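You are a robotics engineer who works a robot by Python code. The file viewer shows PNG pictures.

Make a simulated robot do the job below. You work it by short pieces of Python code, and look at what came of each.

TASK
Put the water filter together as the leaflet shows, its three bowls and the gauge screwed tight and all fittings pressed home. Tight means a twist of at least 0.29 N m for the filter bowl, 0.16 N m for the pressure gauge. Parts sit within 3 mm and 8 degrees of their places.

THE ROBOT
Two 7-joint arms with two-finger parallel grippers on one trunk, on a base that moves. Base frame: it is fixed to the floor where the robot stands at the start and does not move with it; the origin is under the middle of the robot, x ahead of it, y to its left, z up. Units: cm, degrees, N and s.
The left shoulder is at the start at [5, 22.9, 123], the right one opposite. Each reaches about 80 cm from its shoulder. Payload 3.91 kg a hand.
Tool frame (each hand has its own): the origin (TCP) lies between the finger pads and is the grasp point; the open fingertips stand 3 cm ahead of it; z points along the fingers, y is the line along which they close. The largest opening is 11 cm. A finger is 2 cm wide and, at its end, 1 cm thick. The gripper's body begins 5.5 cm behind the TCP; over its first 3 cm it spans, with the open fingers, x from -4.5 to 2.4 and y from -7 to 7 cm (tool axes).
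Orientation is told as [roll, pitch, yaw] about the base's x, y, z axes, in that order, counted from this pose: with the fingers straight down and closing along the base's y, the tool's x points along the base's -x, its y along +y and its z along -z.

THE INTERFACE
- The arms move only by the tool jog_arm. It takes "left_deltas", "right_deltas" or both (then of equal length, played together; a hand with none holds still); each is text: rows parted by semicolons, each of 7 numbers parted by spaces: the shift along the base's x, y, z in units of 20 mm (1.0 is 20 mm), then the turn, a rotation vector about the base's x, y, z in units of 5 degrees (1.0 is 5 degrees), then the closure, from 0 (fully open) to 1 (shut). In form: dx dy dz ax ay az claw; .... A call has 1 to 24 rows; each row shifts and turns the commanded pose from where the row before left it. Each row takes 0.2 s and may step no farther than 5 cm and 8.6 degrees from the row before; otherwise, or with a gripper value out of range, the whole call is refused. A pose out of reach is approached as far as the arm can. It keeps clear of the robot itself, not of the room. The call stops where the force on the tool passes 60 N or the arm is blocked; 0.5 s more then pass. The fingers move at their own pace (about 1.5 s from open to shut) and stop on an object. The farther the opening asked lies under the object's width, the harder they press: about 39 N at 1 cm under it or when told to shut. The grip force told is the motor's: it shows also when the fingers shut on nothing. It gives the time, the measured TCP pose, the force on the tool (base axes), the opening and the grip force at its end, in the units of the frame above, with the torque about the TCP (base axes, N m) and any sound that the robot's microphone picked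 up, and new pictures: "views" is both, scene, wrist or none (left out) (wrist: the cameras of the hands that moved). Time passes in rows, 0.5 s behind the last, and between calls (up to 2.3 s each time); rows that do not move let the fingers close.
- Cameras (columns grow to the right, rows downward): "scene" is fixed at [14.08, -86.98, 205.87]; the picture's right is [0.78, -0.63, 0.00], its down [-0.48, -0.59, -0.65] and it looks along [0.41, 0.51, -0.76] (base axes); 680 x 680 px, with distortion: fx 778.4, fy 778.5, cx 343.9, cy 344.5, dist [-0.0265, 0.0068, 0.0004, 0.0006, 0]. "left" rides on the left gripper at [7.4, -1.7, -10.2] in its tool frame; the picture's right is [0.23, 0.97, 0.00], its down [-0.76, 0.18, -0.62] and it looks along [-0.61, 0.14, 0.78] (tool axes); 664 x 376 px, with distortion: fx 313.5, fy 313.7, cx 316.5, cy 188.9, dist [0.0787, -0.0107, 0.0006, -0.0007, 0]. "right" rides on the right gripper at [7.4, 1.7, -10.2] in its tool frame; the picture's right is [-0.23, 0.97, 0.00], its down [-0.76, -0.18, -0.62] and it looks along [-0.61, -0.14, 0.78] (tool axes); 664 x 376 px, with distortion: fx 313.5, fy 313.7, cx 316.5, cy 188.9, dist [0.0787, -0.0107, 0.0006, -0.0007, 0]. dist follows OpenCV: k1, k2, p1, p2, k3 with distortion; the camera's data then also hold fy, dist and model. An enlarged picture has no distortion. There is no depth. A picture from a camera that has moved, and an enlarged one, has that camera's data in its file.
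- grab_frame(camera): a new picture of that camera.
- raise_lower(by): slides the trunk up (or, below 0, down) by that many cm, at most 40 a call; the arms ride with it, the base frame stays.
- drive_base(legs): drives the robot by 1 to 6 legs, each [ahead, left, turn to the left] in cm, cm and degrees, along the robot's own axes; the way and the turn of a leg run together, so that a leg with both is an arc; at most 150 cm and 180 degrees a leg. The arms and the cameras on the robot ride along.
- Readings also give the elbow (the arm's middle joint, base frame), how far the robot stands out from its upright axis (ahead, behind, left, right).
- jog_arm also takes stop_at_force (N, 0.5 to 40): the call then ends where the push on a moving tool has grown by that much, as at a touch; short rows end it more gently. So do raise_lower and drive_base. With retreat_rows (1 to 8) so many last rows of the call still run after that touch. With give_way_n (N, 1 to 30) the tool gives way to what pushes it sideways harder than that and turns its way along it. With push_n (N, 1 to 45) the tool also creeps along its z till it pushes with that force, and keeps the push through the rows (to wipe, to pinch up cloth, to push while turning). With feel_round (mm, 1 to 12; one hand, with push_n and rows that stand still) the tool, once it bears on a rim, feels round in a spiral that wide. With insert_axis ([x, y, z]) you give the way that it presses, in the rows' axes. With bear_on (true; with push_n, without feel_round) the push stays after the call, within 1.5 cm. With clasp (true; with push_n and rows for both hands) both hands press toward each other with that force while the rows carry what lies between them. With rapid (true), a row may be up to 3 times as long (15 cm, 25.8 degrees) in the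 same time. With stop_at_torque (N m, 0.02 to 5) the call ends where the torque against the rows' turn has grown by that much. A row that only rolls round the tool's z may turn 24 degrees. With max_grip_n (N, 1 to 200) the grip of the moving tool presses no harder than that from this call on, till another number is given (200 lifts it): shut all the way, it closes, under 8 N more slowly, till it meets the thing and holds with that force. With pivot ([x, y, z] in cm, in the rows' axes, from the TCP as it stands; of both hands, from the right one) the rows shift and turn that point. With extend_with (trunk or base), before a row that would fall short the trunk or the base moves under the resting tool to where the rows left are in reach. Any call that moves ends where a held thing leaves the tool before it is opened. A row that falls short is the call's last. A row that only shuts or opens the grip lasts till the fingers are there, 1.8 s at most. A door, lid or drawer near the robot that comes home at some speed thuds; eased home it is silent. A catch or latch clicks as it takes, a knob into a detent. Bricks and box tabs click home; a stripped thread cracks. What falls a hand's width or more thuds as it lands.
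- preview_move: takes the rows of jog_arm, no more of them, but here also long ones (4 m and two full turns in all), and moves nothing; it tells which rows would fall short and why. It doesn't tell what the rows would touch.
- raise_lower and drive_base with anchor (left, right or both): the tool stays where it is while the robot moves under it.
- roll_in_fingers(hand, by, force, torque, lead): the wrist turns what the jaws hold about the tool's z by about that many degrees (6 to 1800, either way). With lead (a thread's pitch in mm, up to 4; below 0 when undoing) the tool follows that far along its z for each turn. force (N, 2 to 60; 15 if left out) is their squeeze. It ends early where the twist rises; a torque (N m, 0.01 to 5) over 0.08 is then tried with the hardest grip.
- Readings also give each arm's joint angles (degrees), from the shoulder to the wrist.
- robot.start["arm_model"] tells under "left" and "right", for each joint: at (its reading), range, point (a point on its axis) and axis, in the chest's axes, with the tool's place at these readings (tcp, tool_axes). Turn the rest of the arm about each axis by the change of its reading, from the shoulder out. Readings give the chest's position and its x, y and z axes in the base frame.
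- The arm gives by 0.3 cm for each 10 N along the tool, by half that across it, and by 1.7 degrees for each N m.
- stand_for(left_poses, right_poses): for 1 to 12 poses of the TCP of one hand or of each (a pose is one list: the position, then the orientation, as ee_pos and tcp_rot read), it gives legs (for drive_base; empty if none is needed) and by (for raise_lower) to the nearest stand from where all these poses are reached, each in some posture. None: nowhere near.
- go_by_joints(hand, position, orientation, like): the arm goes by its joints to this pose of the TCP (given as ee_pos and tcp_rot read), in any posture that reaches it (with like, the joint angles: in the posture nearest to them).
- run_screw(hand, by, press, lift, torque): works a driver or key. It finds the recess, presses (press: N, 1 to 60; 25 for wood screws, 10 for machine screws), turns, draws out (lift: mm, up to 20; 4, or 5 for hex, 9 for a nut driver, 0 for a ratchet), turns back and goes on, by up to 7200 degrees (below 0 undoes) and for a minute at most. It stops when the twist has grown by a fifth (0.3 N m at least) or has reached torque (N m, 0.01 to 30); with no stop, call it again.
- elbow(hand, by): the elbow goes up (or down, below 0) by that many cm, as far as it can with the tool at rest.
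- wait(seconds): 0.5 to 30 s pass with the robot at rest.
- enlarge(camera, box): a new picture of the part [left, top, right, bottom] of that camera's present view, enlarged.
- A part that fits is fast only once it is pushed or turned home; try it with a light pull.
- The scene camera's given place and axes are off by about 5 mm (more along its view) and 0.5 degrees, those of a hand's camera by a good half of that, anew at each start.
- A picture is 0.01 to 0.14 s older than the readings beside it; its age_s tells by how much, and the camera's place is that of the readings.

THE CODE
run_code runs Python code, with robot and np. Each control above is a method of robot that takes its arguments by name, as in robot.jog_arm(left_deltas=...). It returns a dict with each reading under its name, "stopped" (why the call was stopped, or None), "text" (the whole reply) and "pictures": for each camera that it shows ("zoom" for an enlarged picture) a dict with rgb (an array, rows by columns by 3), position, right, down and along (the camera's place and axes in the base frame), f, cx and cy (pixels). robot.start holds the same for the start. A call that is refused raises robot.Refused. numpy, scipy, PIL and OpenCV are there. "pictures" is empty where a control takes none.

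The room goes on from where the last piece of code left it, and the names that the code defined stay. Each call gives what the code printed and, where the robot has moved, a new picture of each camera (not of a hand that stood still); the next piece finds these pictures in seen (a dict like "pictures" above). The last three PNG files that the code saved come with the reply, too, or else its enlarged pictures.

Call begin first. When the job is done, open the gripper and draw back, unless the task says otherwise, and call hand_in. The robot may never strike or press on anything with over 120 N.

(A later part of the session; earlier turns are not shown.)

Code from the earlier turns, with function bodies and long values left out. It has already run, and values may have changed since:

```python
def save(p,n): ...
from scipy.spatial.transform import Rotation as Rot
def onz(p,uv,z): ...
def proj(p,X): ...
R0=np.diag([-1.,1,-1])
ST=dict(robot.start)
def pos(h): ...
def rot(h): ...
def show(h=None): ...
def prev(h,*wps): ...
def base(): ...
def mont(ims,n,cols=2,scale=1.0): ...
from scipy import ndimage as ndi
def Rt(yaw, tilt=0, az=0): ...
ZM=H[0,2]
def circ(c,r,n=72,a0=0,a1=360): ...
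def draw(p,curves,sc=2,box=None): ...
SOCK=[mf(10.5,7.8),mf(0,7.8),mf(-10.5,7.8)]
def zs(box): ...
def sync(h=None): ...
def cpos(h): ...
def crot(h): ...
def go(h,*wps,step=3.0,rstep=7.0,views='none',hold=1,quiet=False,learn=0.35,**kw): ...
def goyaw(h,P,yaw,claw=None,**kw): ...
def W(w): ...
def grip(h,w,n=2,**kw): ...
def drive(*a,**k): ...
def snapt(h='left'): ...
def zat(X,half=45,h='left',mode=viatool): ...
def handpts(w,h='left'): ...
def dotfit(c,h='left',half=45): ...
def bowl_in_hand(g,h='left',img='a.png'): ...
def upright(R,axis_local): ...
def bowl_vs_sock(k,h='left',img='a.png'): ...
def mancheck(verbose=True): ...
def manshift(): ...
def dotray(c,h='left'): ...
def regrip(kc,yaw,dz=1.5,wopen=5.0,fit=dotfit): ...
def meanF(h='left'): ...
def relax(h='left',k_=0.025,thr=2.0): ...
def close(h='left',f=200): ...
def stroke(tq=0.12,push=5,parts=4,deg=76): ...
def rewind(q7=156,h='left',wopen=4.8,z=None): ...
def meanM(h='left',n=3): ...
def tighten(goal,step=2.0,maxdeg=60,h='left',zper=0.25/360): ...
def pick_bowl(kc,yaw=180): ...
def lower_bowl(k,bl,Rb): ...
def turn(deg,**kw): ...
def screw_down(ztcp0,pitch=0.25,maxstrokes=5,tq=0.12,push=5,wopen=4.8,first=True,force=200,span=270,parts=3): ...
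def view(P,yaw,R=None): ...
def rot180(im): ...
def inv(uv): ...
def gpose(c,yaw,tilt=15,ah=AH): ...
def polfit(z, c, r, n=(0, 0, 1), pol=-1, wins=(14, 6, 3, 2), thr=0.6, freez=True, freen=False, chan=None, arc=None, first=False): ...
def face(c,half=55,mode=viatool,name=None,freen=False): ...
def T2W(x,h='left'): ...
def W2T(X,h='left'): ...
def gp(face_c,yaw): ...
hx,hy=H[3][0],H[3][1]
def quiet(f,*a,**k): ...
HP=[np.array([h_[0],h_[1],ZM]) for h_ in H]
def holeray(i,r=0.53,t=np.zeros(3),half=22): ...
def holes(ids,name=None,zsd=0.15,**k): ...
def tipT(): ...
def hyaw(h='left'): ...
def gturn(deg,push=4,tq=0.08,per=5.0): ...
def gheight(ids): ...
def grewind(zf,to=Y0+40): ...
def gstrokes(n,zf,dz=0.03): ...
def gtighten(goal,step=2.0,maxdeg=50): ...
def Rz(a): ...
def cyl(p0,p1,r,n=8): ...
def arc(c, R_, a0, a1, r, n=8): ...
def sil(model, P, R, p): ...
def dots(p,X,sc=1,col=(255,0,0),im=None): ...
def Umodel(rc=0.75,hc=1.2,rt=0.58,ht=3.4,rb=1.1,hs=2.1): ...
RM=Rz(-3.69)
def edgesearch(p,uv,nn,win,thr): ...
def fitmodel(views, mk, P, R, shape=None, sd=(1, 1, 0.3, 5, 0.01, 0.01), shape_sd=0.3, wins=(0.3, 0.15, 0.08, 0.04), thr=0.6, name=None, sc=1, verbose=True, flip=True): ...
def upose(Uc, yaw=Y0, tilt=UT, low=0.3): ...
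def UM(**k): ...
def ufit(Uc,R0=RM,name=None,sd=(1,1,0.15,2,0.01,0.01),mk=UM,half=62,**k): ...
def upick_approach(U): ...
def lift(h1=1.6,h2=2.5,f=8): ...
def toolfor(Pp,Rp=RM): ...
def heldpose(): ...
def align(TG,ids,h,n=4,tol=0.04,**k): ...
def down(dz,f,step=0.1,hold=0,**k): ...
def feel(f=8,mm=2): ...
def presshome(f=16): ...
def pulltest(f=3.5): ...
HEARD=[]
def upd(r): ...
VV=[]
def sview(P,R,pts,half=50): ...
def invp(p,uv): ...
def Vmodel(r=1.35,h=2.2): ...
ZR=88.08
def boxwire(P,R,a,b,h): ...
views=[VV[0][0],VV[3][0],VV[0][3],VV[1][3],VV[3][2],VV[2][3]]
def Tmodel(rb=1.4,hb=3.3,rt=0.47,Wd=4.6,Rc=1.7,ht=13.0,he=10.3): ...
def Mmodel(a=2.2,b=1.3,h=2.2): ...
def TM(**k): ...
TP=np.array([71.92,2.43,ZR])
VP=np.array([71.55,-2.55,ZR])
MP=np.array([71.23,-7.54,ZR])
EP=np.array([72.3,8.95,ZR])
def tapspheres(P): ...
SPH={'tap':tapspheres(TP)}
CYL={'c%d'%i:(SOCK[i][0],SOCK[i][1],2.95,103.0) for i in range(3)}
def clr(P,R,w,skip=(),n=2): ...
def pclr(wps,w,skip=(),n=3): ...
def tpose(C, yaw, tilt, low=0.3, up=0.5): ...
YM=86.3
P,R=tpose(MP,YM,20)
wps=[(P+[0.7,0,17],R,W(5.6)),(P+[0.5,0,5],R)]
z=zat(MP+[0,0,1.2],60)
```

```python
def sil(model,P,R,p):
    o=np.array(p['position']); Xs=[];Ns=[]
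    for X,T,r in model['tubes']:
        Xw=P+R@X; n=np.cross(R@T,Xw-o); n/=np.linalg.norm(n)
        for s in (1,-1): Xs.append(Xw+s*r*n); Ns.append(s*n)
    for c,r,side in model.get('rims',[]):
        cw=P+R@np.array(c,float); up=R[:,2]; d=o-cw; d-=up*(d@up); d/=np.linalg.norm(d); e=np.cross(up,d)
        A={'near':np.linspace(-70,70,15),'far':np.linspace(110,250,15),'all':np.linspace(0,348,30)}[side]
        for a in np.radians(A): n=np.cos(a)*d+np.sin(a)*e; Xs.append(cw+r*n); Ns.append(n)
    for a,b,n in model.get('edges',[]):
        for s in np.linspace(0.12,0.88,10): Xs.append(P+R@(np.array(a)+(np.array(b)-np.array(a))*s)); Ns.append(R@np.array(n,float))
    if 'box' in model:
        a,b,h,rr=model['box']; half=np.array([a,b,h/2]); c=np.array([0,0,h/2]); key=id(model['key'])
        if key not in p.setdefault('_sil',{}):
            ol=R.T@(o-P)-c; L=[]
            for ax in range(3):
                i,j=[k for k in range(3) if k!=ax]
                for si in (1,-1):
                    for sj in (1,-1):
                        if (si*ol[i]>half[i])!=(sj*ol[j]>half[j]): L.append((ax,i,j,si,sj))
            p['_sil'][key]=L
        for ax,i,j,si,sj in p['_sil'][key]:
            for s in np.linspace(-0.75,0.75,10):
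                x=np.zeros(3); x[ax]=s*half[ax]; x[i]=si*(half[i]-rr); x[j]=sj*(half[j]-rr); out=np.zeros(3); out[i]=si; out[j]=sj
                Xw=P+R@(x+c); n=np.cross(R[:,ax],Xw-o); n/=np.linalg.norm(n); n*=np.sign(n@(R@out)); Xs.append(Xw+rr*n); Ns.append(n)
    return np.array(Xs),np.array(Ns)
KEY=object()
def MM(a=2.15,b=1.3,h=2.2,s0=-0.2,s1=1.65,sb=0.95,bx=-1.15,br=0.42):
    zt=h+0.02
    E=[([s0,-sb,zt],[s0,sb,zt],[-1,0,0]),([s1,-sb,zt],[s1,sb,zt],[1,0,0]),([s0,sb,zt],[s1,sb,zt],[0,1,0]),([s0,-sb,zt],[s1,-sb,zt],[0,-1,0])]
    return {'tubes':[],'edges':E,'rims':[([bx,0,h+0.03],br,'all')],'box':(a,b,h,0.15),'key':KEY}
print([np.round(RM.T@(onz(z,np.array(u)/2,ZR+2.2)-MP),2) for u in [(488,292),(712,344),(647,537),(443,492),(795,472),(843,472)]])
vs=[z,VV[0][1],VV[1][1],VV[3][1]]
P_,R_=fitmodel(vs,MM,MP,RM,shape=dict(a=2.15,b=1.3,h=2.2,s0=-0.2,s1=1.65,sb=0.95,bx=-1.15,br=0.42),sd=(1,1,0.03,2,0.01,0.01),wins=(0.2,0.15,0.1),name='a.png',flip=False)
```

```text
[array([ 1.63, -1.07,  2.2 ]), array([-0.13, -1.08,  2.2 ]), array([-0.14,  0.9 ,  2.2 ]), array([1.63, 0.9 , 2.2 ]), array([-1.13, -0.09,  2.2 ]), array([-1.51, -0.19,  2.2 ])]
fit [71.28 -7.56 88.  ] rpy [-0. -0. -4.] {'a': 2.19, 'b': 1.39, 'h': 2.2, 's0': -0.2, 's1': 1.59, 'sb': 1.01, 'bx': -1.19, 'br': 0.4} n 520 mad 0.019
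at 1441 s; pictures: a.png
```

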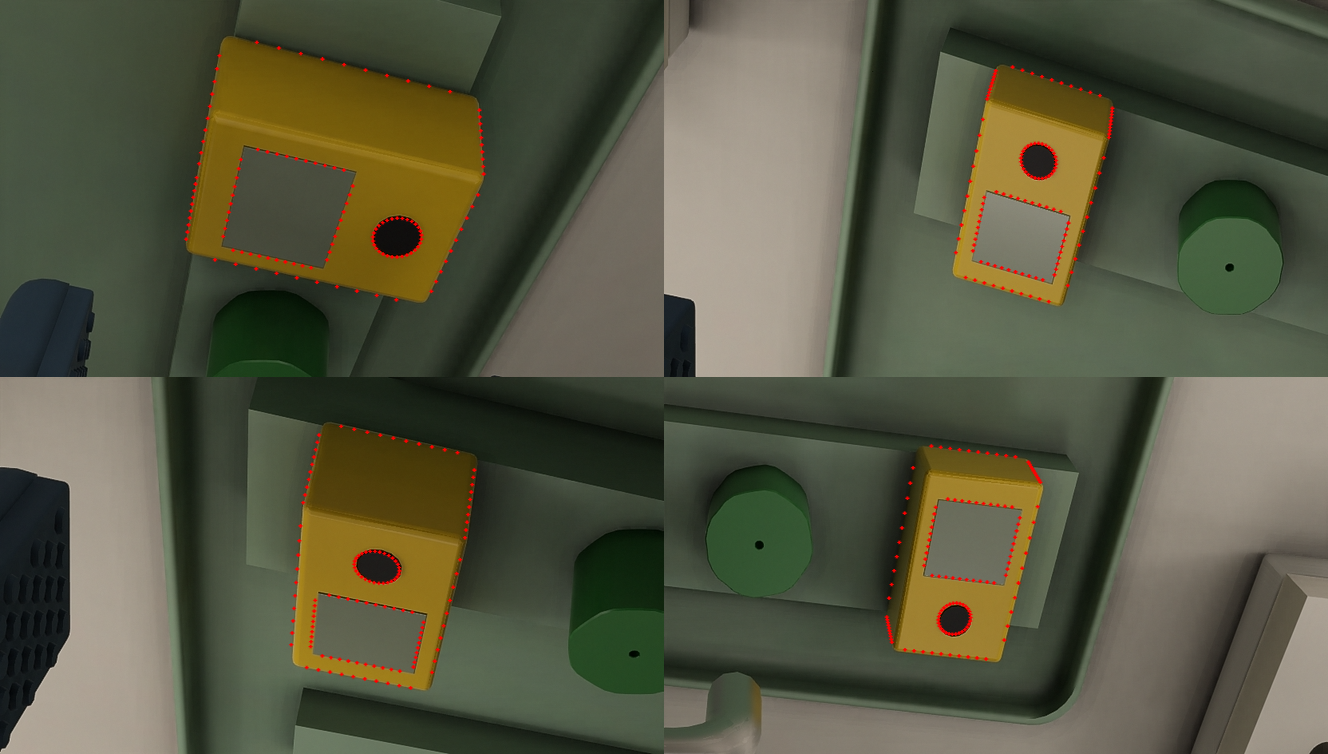

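```python
_MM=MM
def MM(**k):
    d=dict(a=2.2,b=1.4,h=2.2,s0=-0.2,s1=1.6,sb=1.0,bx=-1.2,br=0.4); d.update(k); return _MM(**d)
def pfit(mk,C,R0=RM,half=62,hz=1.1,sd=(1,1,0.3,2,0.01,0.01),wins=(0.25,0.12,0.06),**k):
    z=zat(np.array(C)+[0,0,hz],half); return fitmodel([z],mk,C,R0,sd=sd,wins=wins,**k)
def approach(mk,C,posef,hs=(2.2,0),**k):
    for hgt in hs:
        C,Rp=pfit(mk,C,**k); P,R=posef(C); d=P+[0,0,hgt]-pos('left'); print('need',d)
        r=go('left',(cpos('left')+[d[0],d[1],0],),(cpos('left')+d,),step=0.6,stop_at_force=4,learn=0,hold=2); assert not r['stopped']
    for i in range(3):
        C,Rp=pfit(mk,C,name='a.png',sc=2,flip=False,**k); P,R=posef(C); d=P-pos('left'); print('need',d)
        if abs(d@rot('left')[:,1])<0.06 and np.linalg.norm(d)<0.15: break
        r=go('left',(cpos('left')+d*0.9,),stop_at_force=4,learn=0,hold=2); assert not r['stopped']
    show('left'); return C,Rp
C,Rp=approach(MM,[71.28,-7.58,88.02],lambda C:tpose(C,YM,20,low=0.4))
```

```text
fit [71.27 -7.48 87.87] rpy [ 0.   0.  -3.7] {} n 130 mad 0.005
need [-0.48 -0.16 -2.8 ]
fit [71.25 -7.46 88.01] rpy [ 0.   0.  -3.6] {} n 130 mad 0.006
need [-0.05  0.13 -2.14]
fit [71.23 -7.47 88.  ] rpy [ 0.   0.  -3.5] {} n 130 mad 0.007
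need [ 0.11 -0.05 -0.07]
fit [71.22 -7.48 87.99] rpy [ 0.  -0.  -3.6] {} n 130 mad 0.006
need [0.03 0.02 0.02]
left p [71.13 -8.34 91.53] r [  0.  -19.8  86.2] F [ 0.7  0.1 -0.2] M [-0.01 -0.01  0.  ] w 5.62 g 0.1 q [  68.   54.  -94.   91. -107.   88.   -7.] el [ 67.  13. 121.]
at 1445 s; pictures: scene, left, a.png
```

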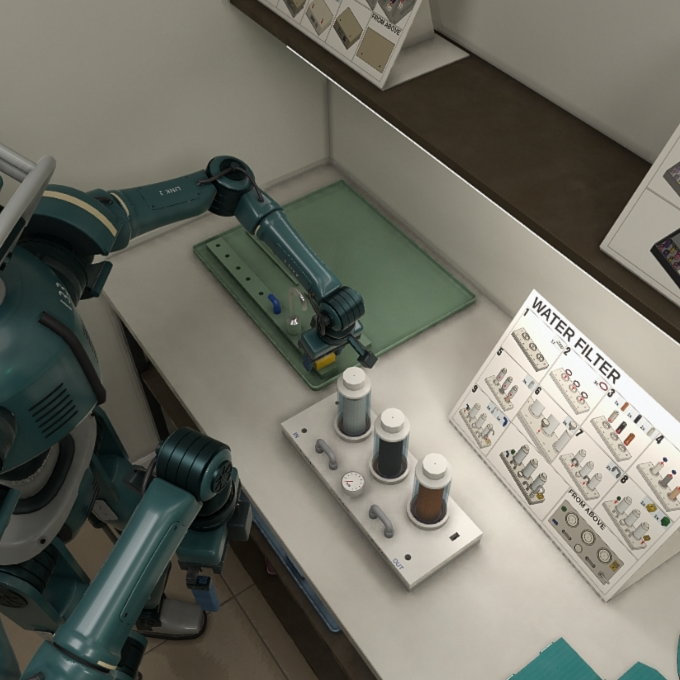

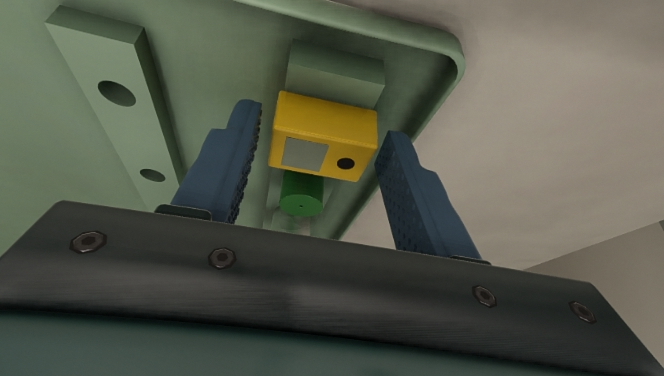

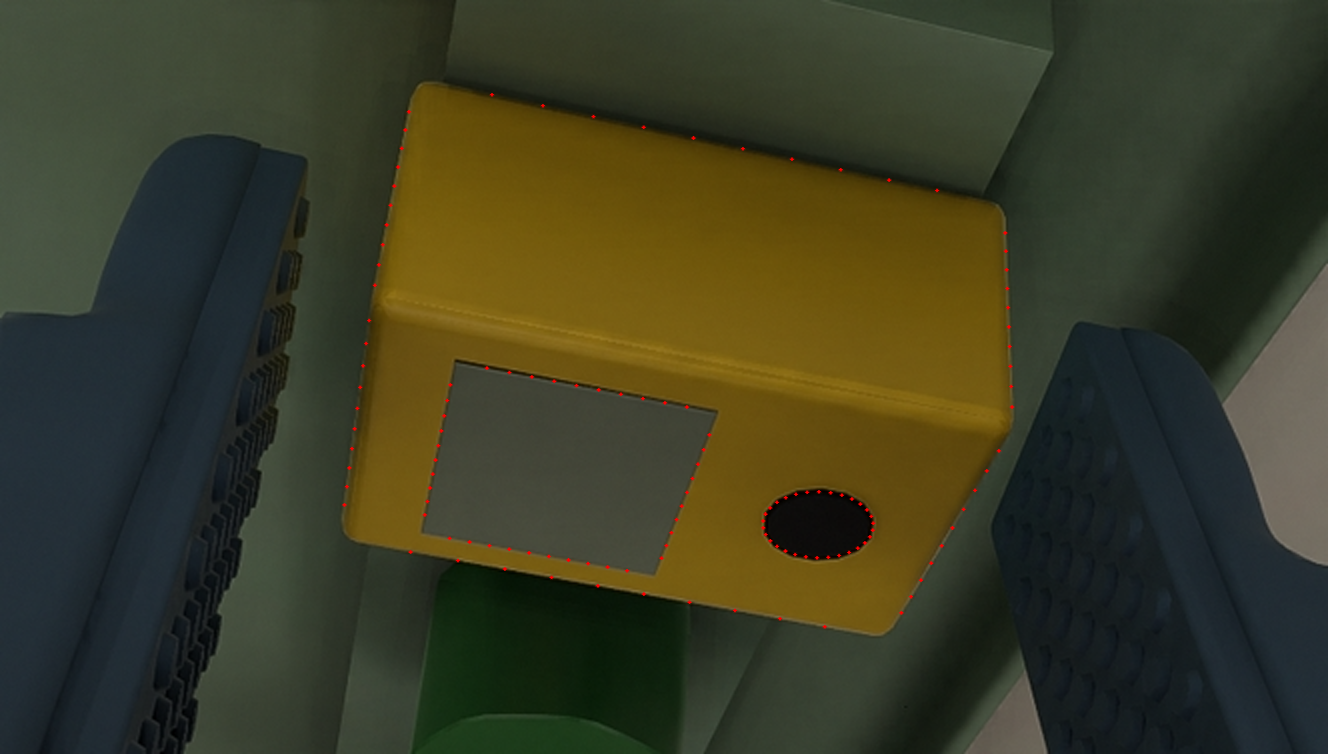

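```python
MP0=C.copy()
close(f=200); show('left')
C,Rp=pfit(MM,C,sd=(1,1,0.3,3,3,3),wins=(0.15,0.08,0.05)); TL=W2T(C); MP1=C.copy()
r=lift(); assert not r['stopped']
C,Rp=pfit(MM,T2W(TL),Rp,sd=(1,1,0.3,3,3,3),wins=(0.15,0.08,0.05),name='b.png',flip=False); HELD={'TL':W2T(C),'RL':rot('left').T@Rp}; print(HELD['TL'])
z=zat(MP1+[0,0,1],50)
def rect(P,R,a,b): return np.array(P)+np.array([[a,b,0],[a,-b,0],[-a,-b,0],[-a,b,0]])@R.T
mont([draw(z,[rect(MP1,RM,0.9,0.5),rect(C-[0,0,1],Rp,0.85,0.45)],2)],'a.png',1)
```

```text
left p [71.14 -8.34 91.53] r [  0.  -19.8  86.2] F [ 0.3 -0.1  0.7] M [ 0.   -0.02  0.  ] w 4.26 g 39.4 q [  68.   54.  -94.   91. -107.   88.   -7.] el [ 67.  13. 121.]
fit [71.17 -7.43 87.98] rpy [ 0.7  0.1 -3.6] {} n 130 mad 0.006
left p [71.28 -8.47 93.06] r [  0.  -19.8  86.2] F [ 0.3 -0.3  0. ] M [-0.01  0.03  0.02] w 4.26 g 38.7 q [  69.   55.  -93.   92. -106.   90.   -7.] el [ 67.  13. 121.]
left p [71.3  -8.41 95.62] r [  0.  -19.8  86.2] F [ 0.3  0.8 -0.7] M [-0.02  0.03  0.  ] w 4.26 g 38.9 q [  72.   56.  -92.   95. -105.   94.   -7.] el [ 67.  14. 123.]
fit [71.34 -7.53 92.09] rpy [ 0.5 -0.1 -3.9] {} n 130 mad 0.005
[0.37 0.02 3.62]
at 1450 s; pictures: scene, left, b.png, a.png
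```

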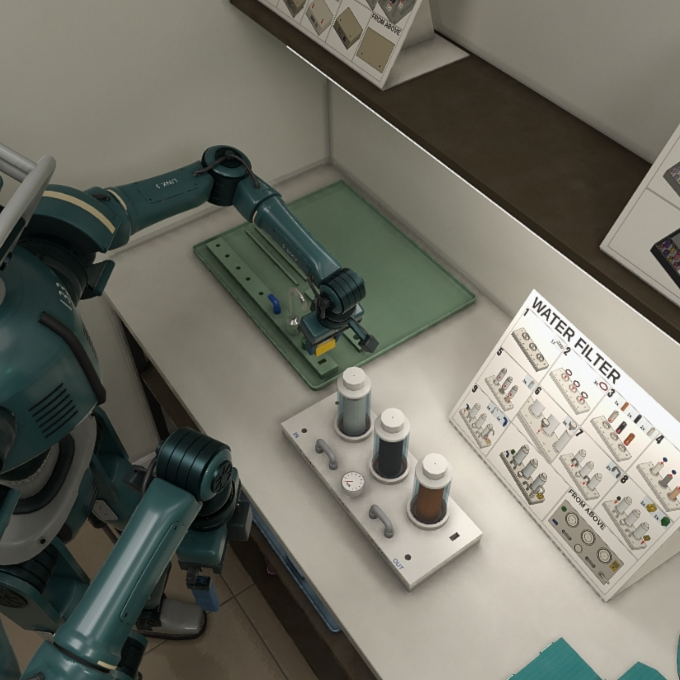

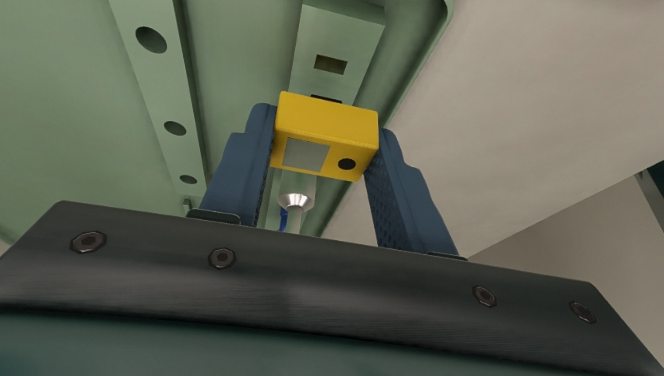

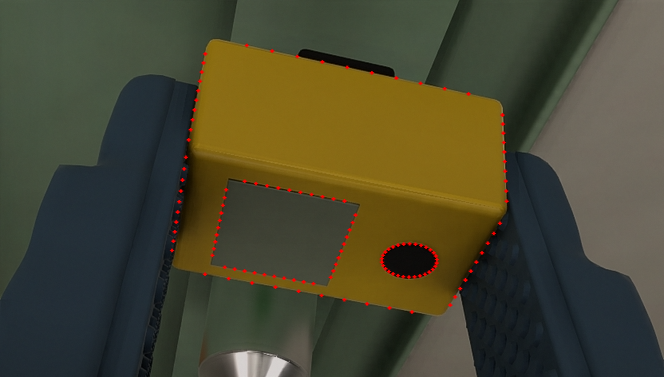

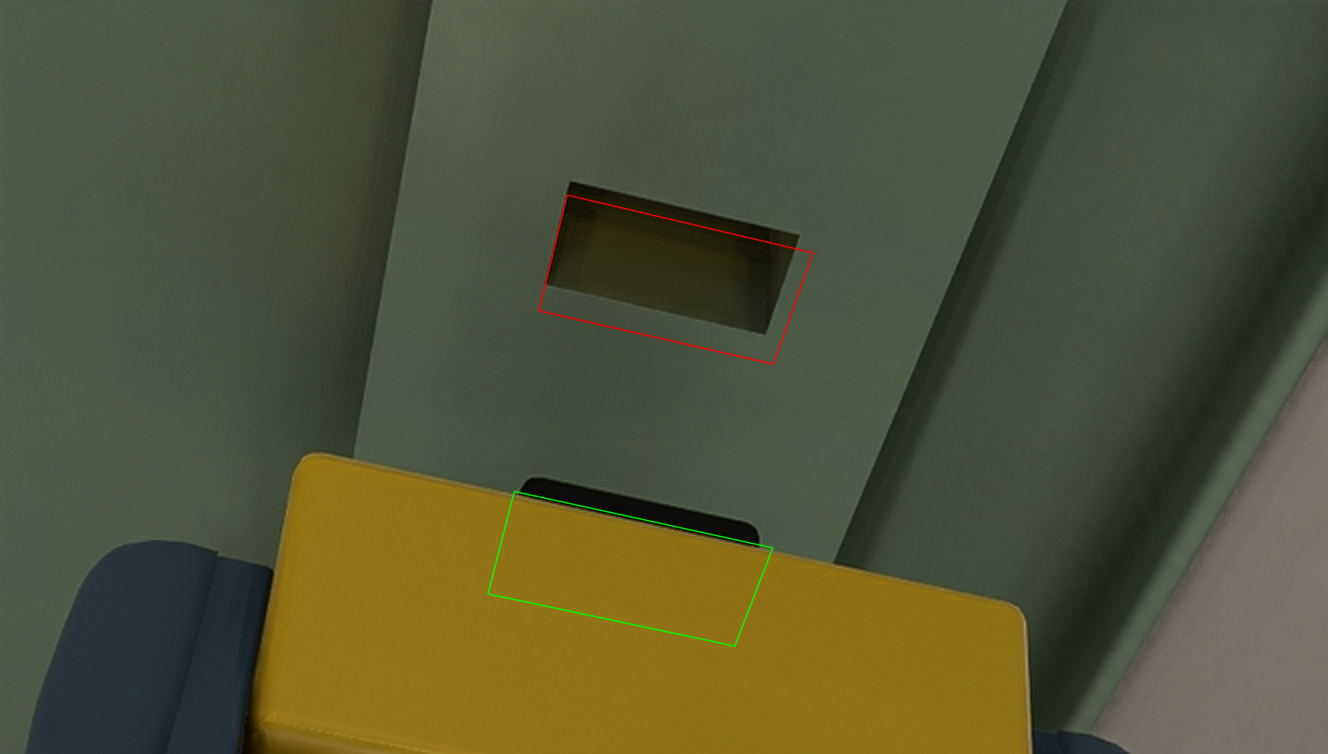

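```python
del CYL['meter']
R=crot('left')
wps=[(cpos('left')+[0.3,-0.3,18],R),([66,-10,114],R)]
print(pclr(wps,4.4)); r=go('left',*wps,step=2); show('left')
p=robot.grab_frame(camera='right')['pictures']['right']; save(p,'a.png')
P,R=toolfor(HP[8]+[0,0,0]); 
def rpy(R): return Rot.from_matrix(R@R0.T).as_euler('xyz',degrees=True).tolist()
print(robot.stand_for(left_poses=[list(P)+rpy(R),list(P+[0,0,18])+rpy(R)])['text']); print(base())
```

```text
[(2.2, 'cam', 'c0', (71, -8, 97)), (2.9, 'cam', 'k0', (71, -8, 97)), (4.5, 'finger', 'tap', (71, -9, 103))]
left p [ 65.97 -10.13 113.85] r [  0.1 -19.8  86.2] F [-0.2 -0.6 -0.3] M [ 0.01 -0.01  0.02] w 4.26 g 39.1 q [ 110.   56. -107.  109.  -78.  106.    3.] el [ 67.  14. 133.]
legs: [[22.5, -30.0, 0.0]]
by: 0.0
(array([ 17.13,  -3.07, 127.29]), np.float64(-45.67661059256858))
at 1454 s; pictures: scene, left, a.png
```

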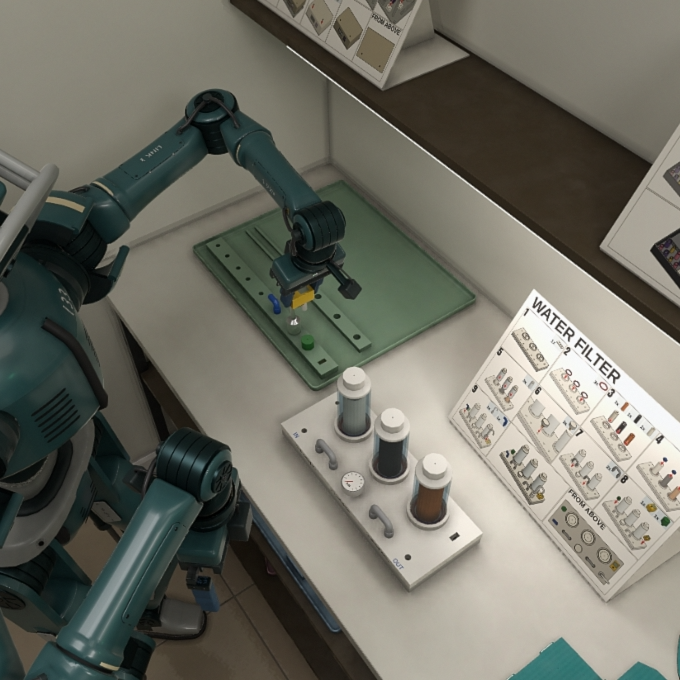

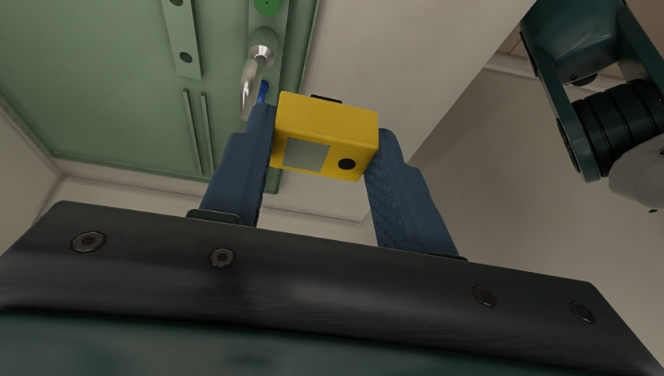

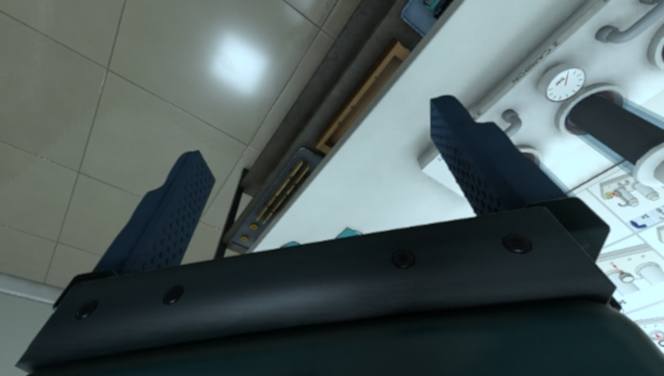

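```python
r=drive(-2.4,-27,-12.3); show()
P,R=toolfor(HP[8]+[0,0,4.2])
wps=[([P[0],P[1]-1.5,113],R),(P+[0,-1,6],R),(P,R)]
print(prev('left',*wps,(P-[0,0,4.6],R))); print(pclr(wps+[(P-[0,0,4.2],R)],4.4))
```

```text
drive dt 2.5 None (array([ 11.93, -29.68, 127.35]), np.float64(-57.77840732945413)) [11.75, -29.52, -57.9] [50.1, 29.5, 54.2, 52.7]
left p [ 58.16 -46.8  113.89] r [  0.  -19.8  74. ] F [ 0.9 -0.2  0.4] M [-0.03  0.03 -0.03] w 4.26 g 38.7 q [ 110.   56. -107.  109.  -78.  106.    3.] el [ 64. -24. 134.]
right p [ 14.8  -71.86 119.52] r [  0.    0.1 -57.7] F [-0.6  0.5  1. ] M [0.   0.01 0.01] w 11.0 g 0.2 q [  96.   52.  -74.  120.  -77.  106. -110.] el [-14. -76. 130.]
every row is in reach
[(1.5, 'finger', 's2', (64, -52, 93)), (1.6, 'body', 'c2', (64, -52, 93)), (3.0, 'body', 'k2', (64, -52, 99))]
at 1456 s; pictures: scene, right, left
```

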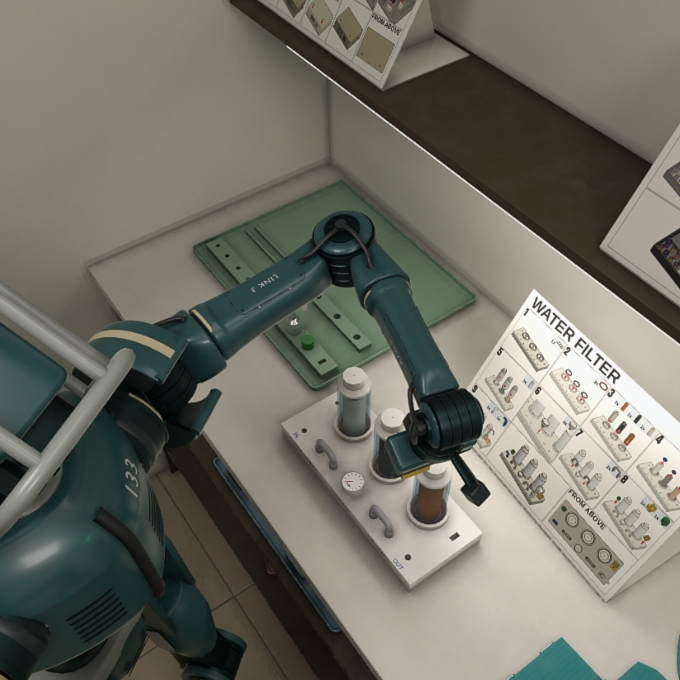

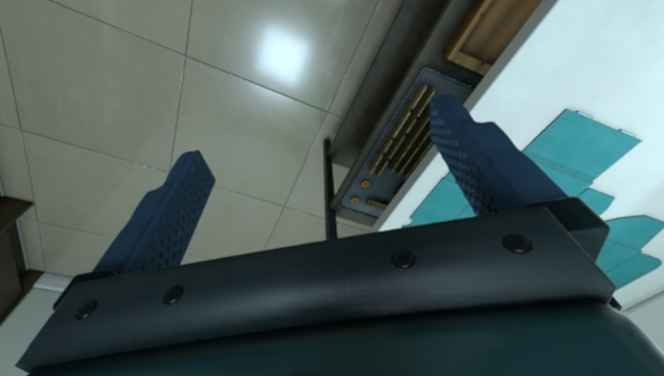

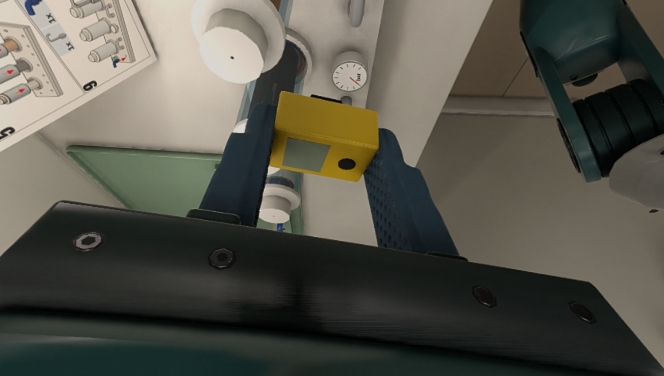

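```python
r=go('left',wps[0],step=2); r=go('left',*wps[1:],step=1.5,stop_at_force=4,hold=2); go('left',(None,),hold=1); show('left')
TG=HP[8].copy()
def SM(a=0.85,b=0.45):
    return {'tubes':[],'edges':[([a,-b,0],[a,b,0],[1,0,0]),([-a,-b,0],[-a,b,0],[-1,0,0]),([-a,b,0],[a,b,0],[0,1,0]),([-a,-b,0],[a,-b,0],[0,-1,0])]}
z=zat(TG,25); S_,RS=fitmodel([z],SM,TG,RM,shape=dict(a=0.85,b=0.45),sd=(1,1,0.01,2,0.01,0.01),wins=(0.3,0.15,0.06),thr=1.5,name='a.png',flip=False)
print(S_-TG, heldpose()[0]-S_, Rot.from_matrix(heldpose()[1]@RS.T).as_rotvec(degrees=True)); save(snapt(),'b.png')
```

```text
left p [ 64.54 -52.22  97.36] r [  0.  -19.4  86.3] F [-1.6  0.2 -0.6] M [ 0.03 -0.03 -0.02] w 4.26 g 39.1 q [  90.   45. -112.   81.  -87.   88.   -0.] el [ 64. -30. 126.]
fit [ 64.6  -51.45  89.66] rpy [-0.  -0.  -3.7] {'a': 0.82, 'b': 0.43} n 40 mad 0.0
[ 0.12 -0.13 -0.  ] [-0.03  0.08  4.16] [ 0.14 -0.07 -0.12]
at 1465 s; pictures: scene, left, a.png, b.png
```

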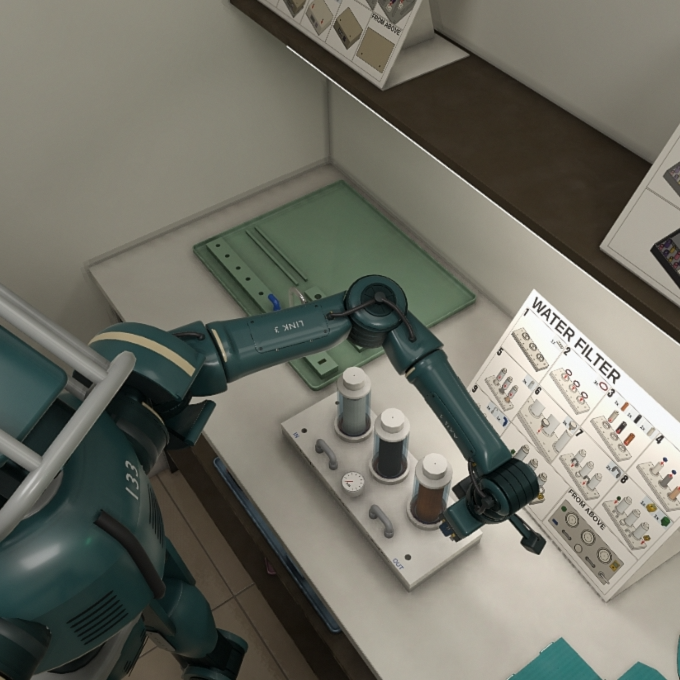

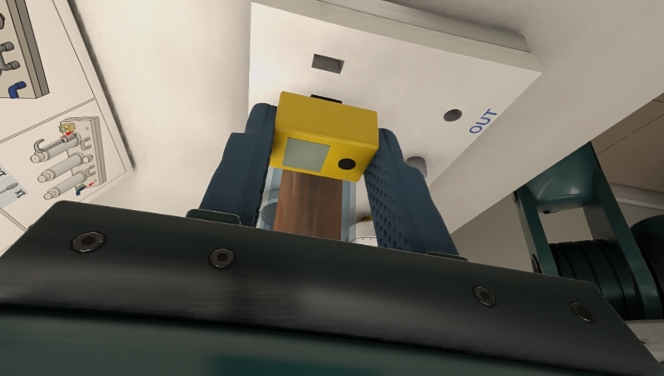

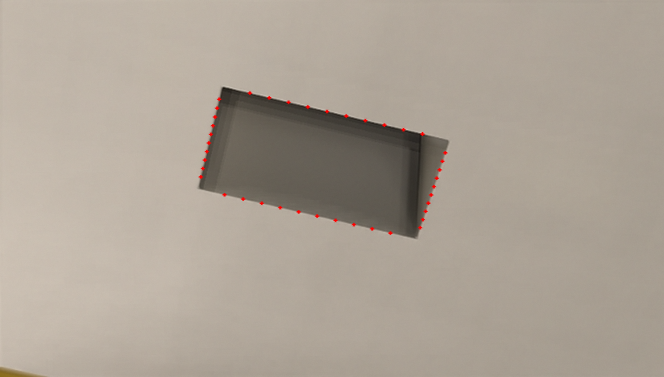

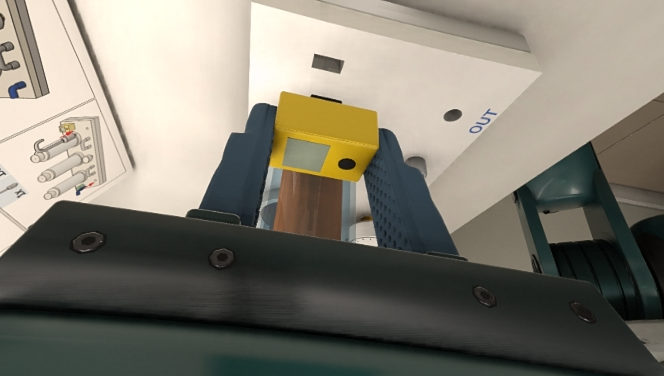

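```python
_holeray=holeray
def holeray(i,r=0.53,t=np.zeros(3),half=22):
    if i==7: return _holeray(i,0.43,t,half)
    if i!=8: return _holeray(i,r,t,half)
    z=zat(HP[8]+t,25); c,_=fitmodel([z],lambda:SM(0.825,0.43),HP[8]+[0.08,-0.08,0],RM,sd=(1,1,0.01,0.5,0.01,0.01),wins=(0.25,0.12,0.06),thr=1.5,verbose=False)
    o=np.array(z['position']); v=c-o; return o,v/np.linalg.norm(v),c,z
t=holes([6,8],'b.png')
C,Rp=pfit(MM,*heldpose(),sd=(1,1,0.3,3,3,3),wins=(0.15,0.08,0.05)); print(W2T(C),HELD['TL'])
t,d=align(TG,[6,8],2.7,n=4)
r=down(1.0,3,step=0.3)
z1=zat(TG+[0,0,0.5],35)
r=down(2.2,4)
z2=zat(TG+[0,0,0.5],35); mont([z1['rgb'],z2['rgb']],'a.png',2)
```

```text
manifold offset [ 0.11 -0.04 -0.14] res [0.006, 0.005]
fit [ 64.58 -51.35  93.81] rpy [ 0.3 -0.1 -3.8] {} n 130 mad 0.006
[0.36 0.02 3.63] [0.37 0.02 3.62]
need [ 0.02  0.01 -1.6 ] offset [ 0.11 -0.03 -0.14]
need [-0.01  0.12  0.09] offset [ 0.05 -0.   -0.06]
need [ 0.01 -0.03 -0.11] offset [-0.05  0.04  0.  ]
left p [ 64.48 -52.04  95.09] r [  0.  -19.4  86.3] F [-0.8 -0.8 -1.6] M [-0.02 -0.01  0.02] w 4.26 g 39.2 q [  87.   44. -112.   80.  -88.   85.   -0.] el [ 64. -31. 125.]
  part rel [0.03 0.13 1.89]
  ** SOUND heard: snap
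  >> heard: snap | stopped in row 21 (left hand): the force on the tool changed by as much as was asked; the commanded pose now lies on the row's line, as far along as the tool got
left p [ 64.56 -52.14  93.13] r [  0.1 -19.7  86.2] F [2.  0.1 0.1] M [ 0.05  0.01 -0.01] w 4.25 g 38.7 q [  84.   42. -112.   77.  -89.   83.   -1.] el [ 63. -31. 125.]
  part rel [ 0.11  0.05 -0.06]
at 1474 s; pictures: scene, left, b.png, a.png
```

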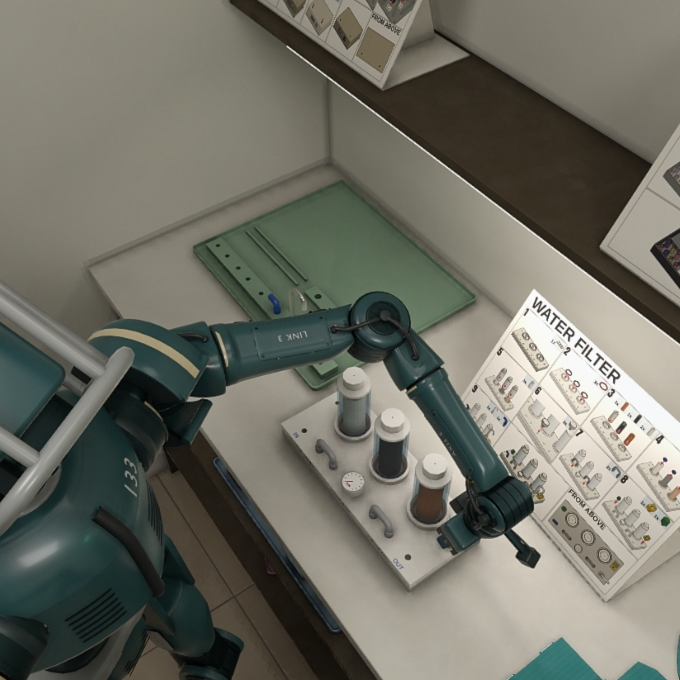

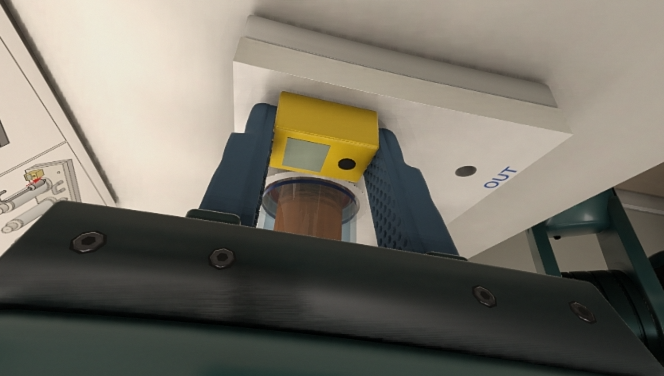

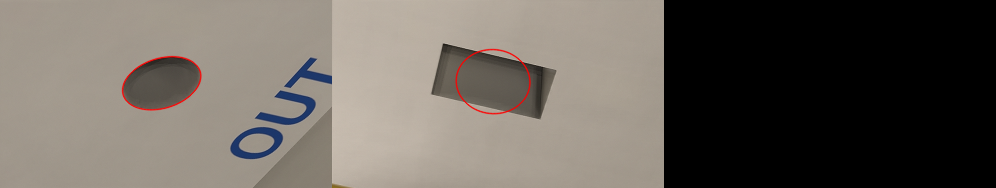

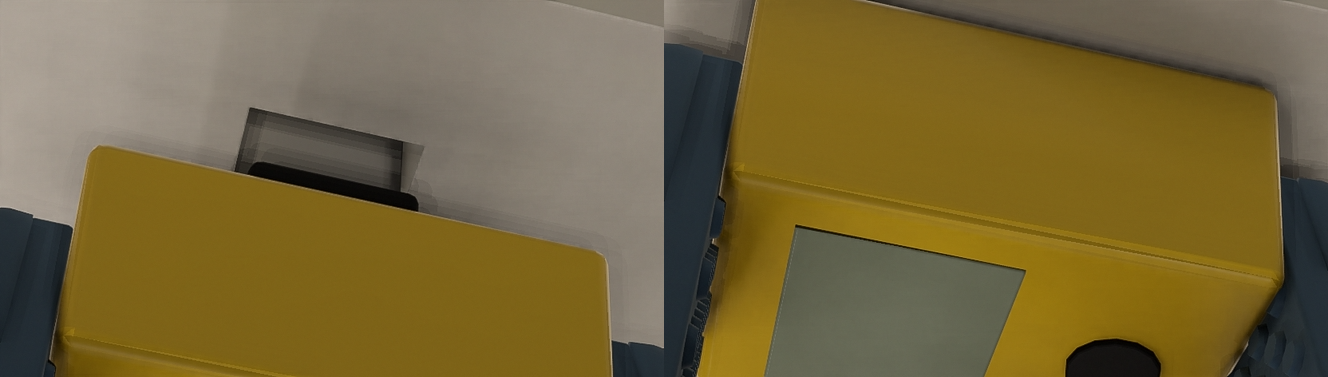

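```python
def finish(wopen,f=9,pull=2.5):
    n0=len(HEARD)
    r=down(0.5,f,step=0.06)
    pulltest(pull); show('left')
    go('left',(cpos('left')+[0,0,-0.07],),learn=0,hold=1)
    grip('left',wopen,n=3); sync('left'); print('sounds',HEARD[n0:])
finish(5.6)
for dz in (3,3):
    r=go('left',(cpos('left')-dz*rot('left')[:,2],),step=1.0,stop_at_force=5,hold=2,learn=0)
    t=quiet(holes,[6],zsd=0.01); C,Rp=quiet(pfit,MM,TG,sd=(1,1,0.3,3,3,3),name='a.png',flip=False); print(C-TG,t,np.round(Rot.from_matrix(Rp@RM.T).as_rotvec(degrees=True),1))
CYL['meter']=(TG[0],TG[1],2.6,ZM+2.3)
r=go('left',([64,-55,113],None,0),step=2); show('left')
# lobes of the valve's knob
p=VV[2][2]; g=ndi.gaussian_filter(p['rgb'].astype(float),(0.8,0.8,0)); out=[]
for p in (VV[2][2],VV[3][2],VV[0][2],VV[1][2]):
    X=circ(VP+[0,0,1.97],1.27,72); uv=proj(p,X); nn=proj(p,circ(VP+[0,0,1.97],1.3,72))-uv; nn/=np.linalg.norm(nn,axis=1)[:,None]
    e=edgesearch(p,uv,nn,6,0.5); Q=onz(p,np.nan_to_num(e),VP[2]+1.97); rr=np.hypot(*(Q-VP)[:,:2].T); rr[np.isnan(e[:,0])]=np.nanmedian(rr)
    f=np.fft.rfft(rr-rr.mean())/36; print(np.round(abs(f[1:14]),3), np.round(np.degrees(-np.angle(f[[5,6,7,8]]))/[5,6,7,8]))
```

```text
>> stopped in row 8 (left hand): the force on the tool changed by as much as was asked; the commanded pose now lies on the row's line, as far along as the tool got
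left p [ 64.56 -52.13  93.13] r [  0.1 -19.5  86.2] F [-0.1 -0.6  0.1] M [ 0.09 -0.14  0.04] w 4.25 g 38.8 q [  84.   42. -112.   77.  -89.   83.   -1.] el [ 63. -31. 125.]
  part rel [ 0.11  0.05 -0.07]
pull -0.16 [-0.78, -2.99] moved [0. 0. 0.]
  rest [1.63, -2.03, -0.25]
left p [ 64.56 -52.13  93.13] r [  0.1 -19.4  86.2] F [ 1.9 -1.4  0.2] M [ 0.01 -0.11 -0.02] w 4.25 g 38.4 q [  84.   43. -112.   77.  -89.   83.   -1.] el [ 63. -32. 124.]
sounds []
[-0.04  0.03 -0.16] [ 0.05 -0.18  0.  ] [ 0.7 -0.  -0.2]
[ 0.1   0.03 -0.06] [ 0.11 -0.06  0.  ] [ 0.7 -0.1 -0.2]
left p [ 64.29 -55.03 112.92] r [  0.1 -19.3  86.6] F [-0.2 -0.1  0.2] M [-0.03 -0.01  0.01] w 10.99 g 0.0 q [ 103.   43. -106.   79.  -80.  105.   -1.] el [ 63. -31. 133.]
[0.05 0.01 0.01 0.01 0.01 0.01 0.   0.01 0.01 0.01 0.   0.01 0.  ] [-22. -22.  19. -13.]
[0.04 0.   0.   0.01 0.01 0.   0.01 0.02 0.01 0.   0.01 0.01 0.  ] [ -8. -26.  -0. -17.]
[0.07 0.   0.01 0.01 0.   0.01 0.01 0.01 0.01 0.   0.   0.   0.  ] [ -9. -14.  10.  -9.]
[0.05 0.02 0.01 0.   0.   0.   0.01 0.02 0.   0.01 0.   0.   0.  ] [ 13. -17.   4. -12.]
at 1486 s; pictures: scene, left, a.png
```

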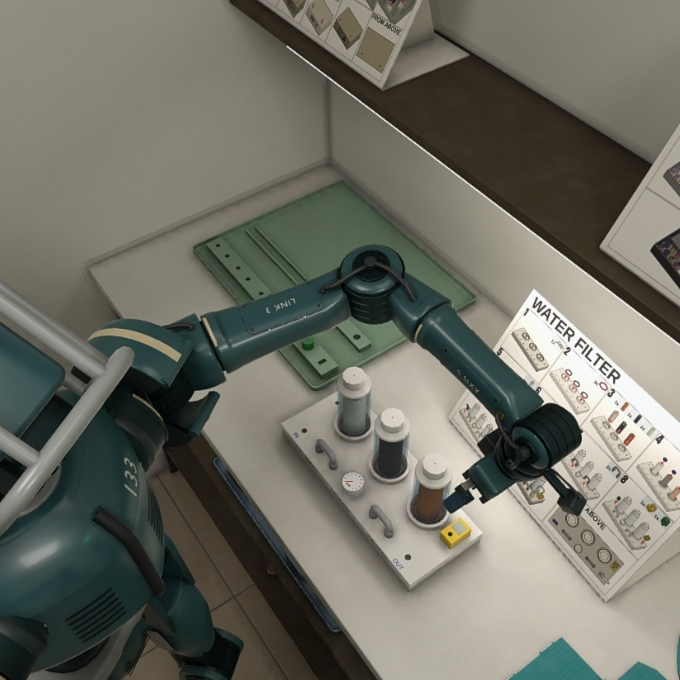

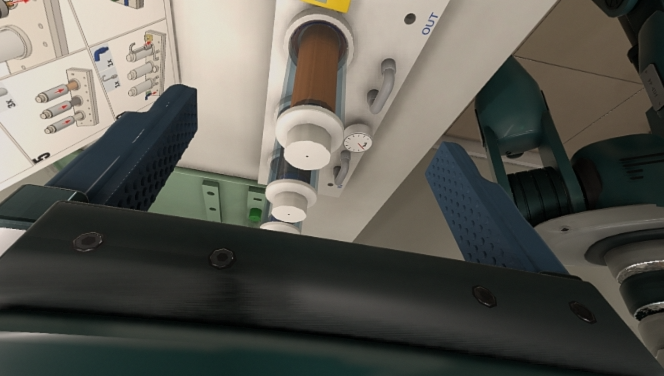

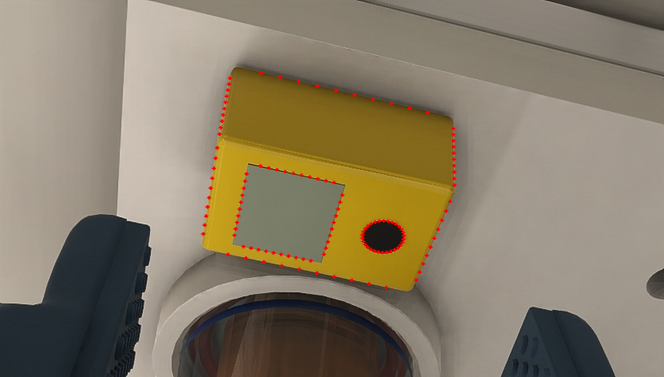

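```python
am=robot.start['arm_model']['left']
print({k:v for k,v in am.items() if k!='joints'} if isinstance(am,dict) else am)
for j in (am['joints'] if 'joints' in am else []): print(j)
Pp,Rp_=tpose(VP,112,40); Pq,Rq=tpose(HP[7],-93.7,40)
print(Pp,Pq)
print(robot.stand_for(left_poses=[list(Pp)+rpy(Rp_),list(Pq)+rpy(Rq)])['text'])
print(robot.stand_for(left_poses=[list(Pq)+rpy(Rq)])['text'])
print(robot.stand_for(left_poses=[list(Pp)+rpy(Rp_)])['text'])
print([k for k in ST if 'chest' in k])
```

```text
{'at': [100.16, 35.2, -72.31, 106.81, -74.44, 109.68, -104.34], 'range': [[-66.0, 170.0], [-23.0, 147.0], [-147.0, 147.0], [2.0, 144.0], [-164.0, 164.0], [-115.0, 115.0], [-172.0, 172.0]], 'point': [[5.0, 16.46, 0.0], [5.0, 22.9, 0.0], [12.48, 28.26, 1.34], [30.91, 39.21, 5.26], [34.97, 31.11, 9.0], [39.74, 12.51, 15.88], [39.74, 12.51, 10.38]], 'axis': [[0.0, -1.0, 0.0], [-0.1764, 0.0, 0.9843], [-0.8043, -0.5765, -0.1441], [0.3404, -0.2482, -0.9069], [-0.2337, 0.9119, -0.3373], [0.9687, 0.2482, -0.0001], [-0.0001, 0.0005, 1.0]], 'slides': [False, False, False, False, False, False, False], 'tcp': [39.74, 12.5, -3.12], 'tool_axes': [[-1.0, -0.0005, -0.0001], [-0.0005, 1.0, -0.0005], [0.0001, -0.0005, -1.0]]}
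[72.12 -3.95 91.32] [ 66.7  -16.71  92.9 ]
legs: []
by: 0.0
legs: []
by: 0.0
legs: []
by: 0.0
['chest position', 'chest axes']
at 1486 s; pictures: scene
```

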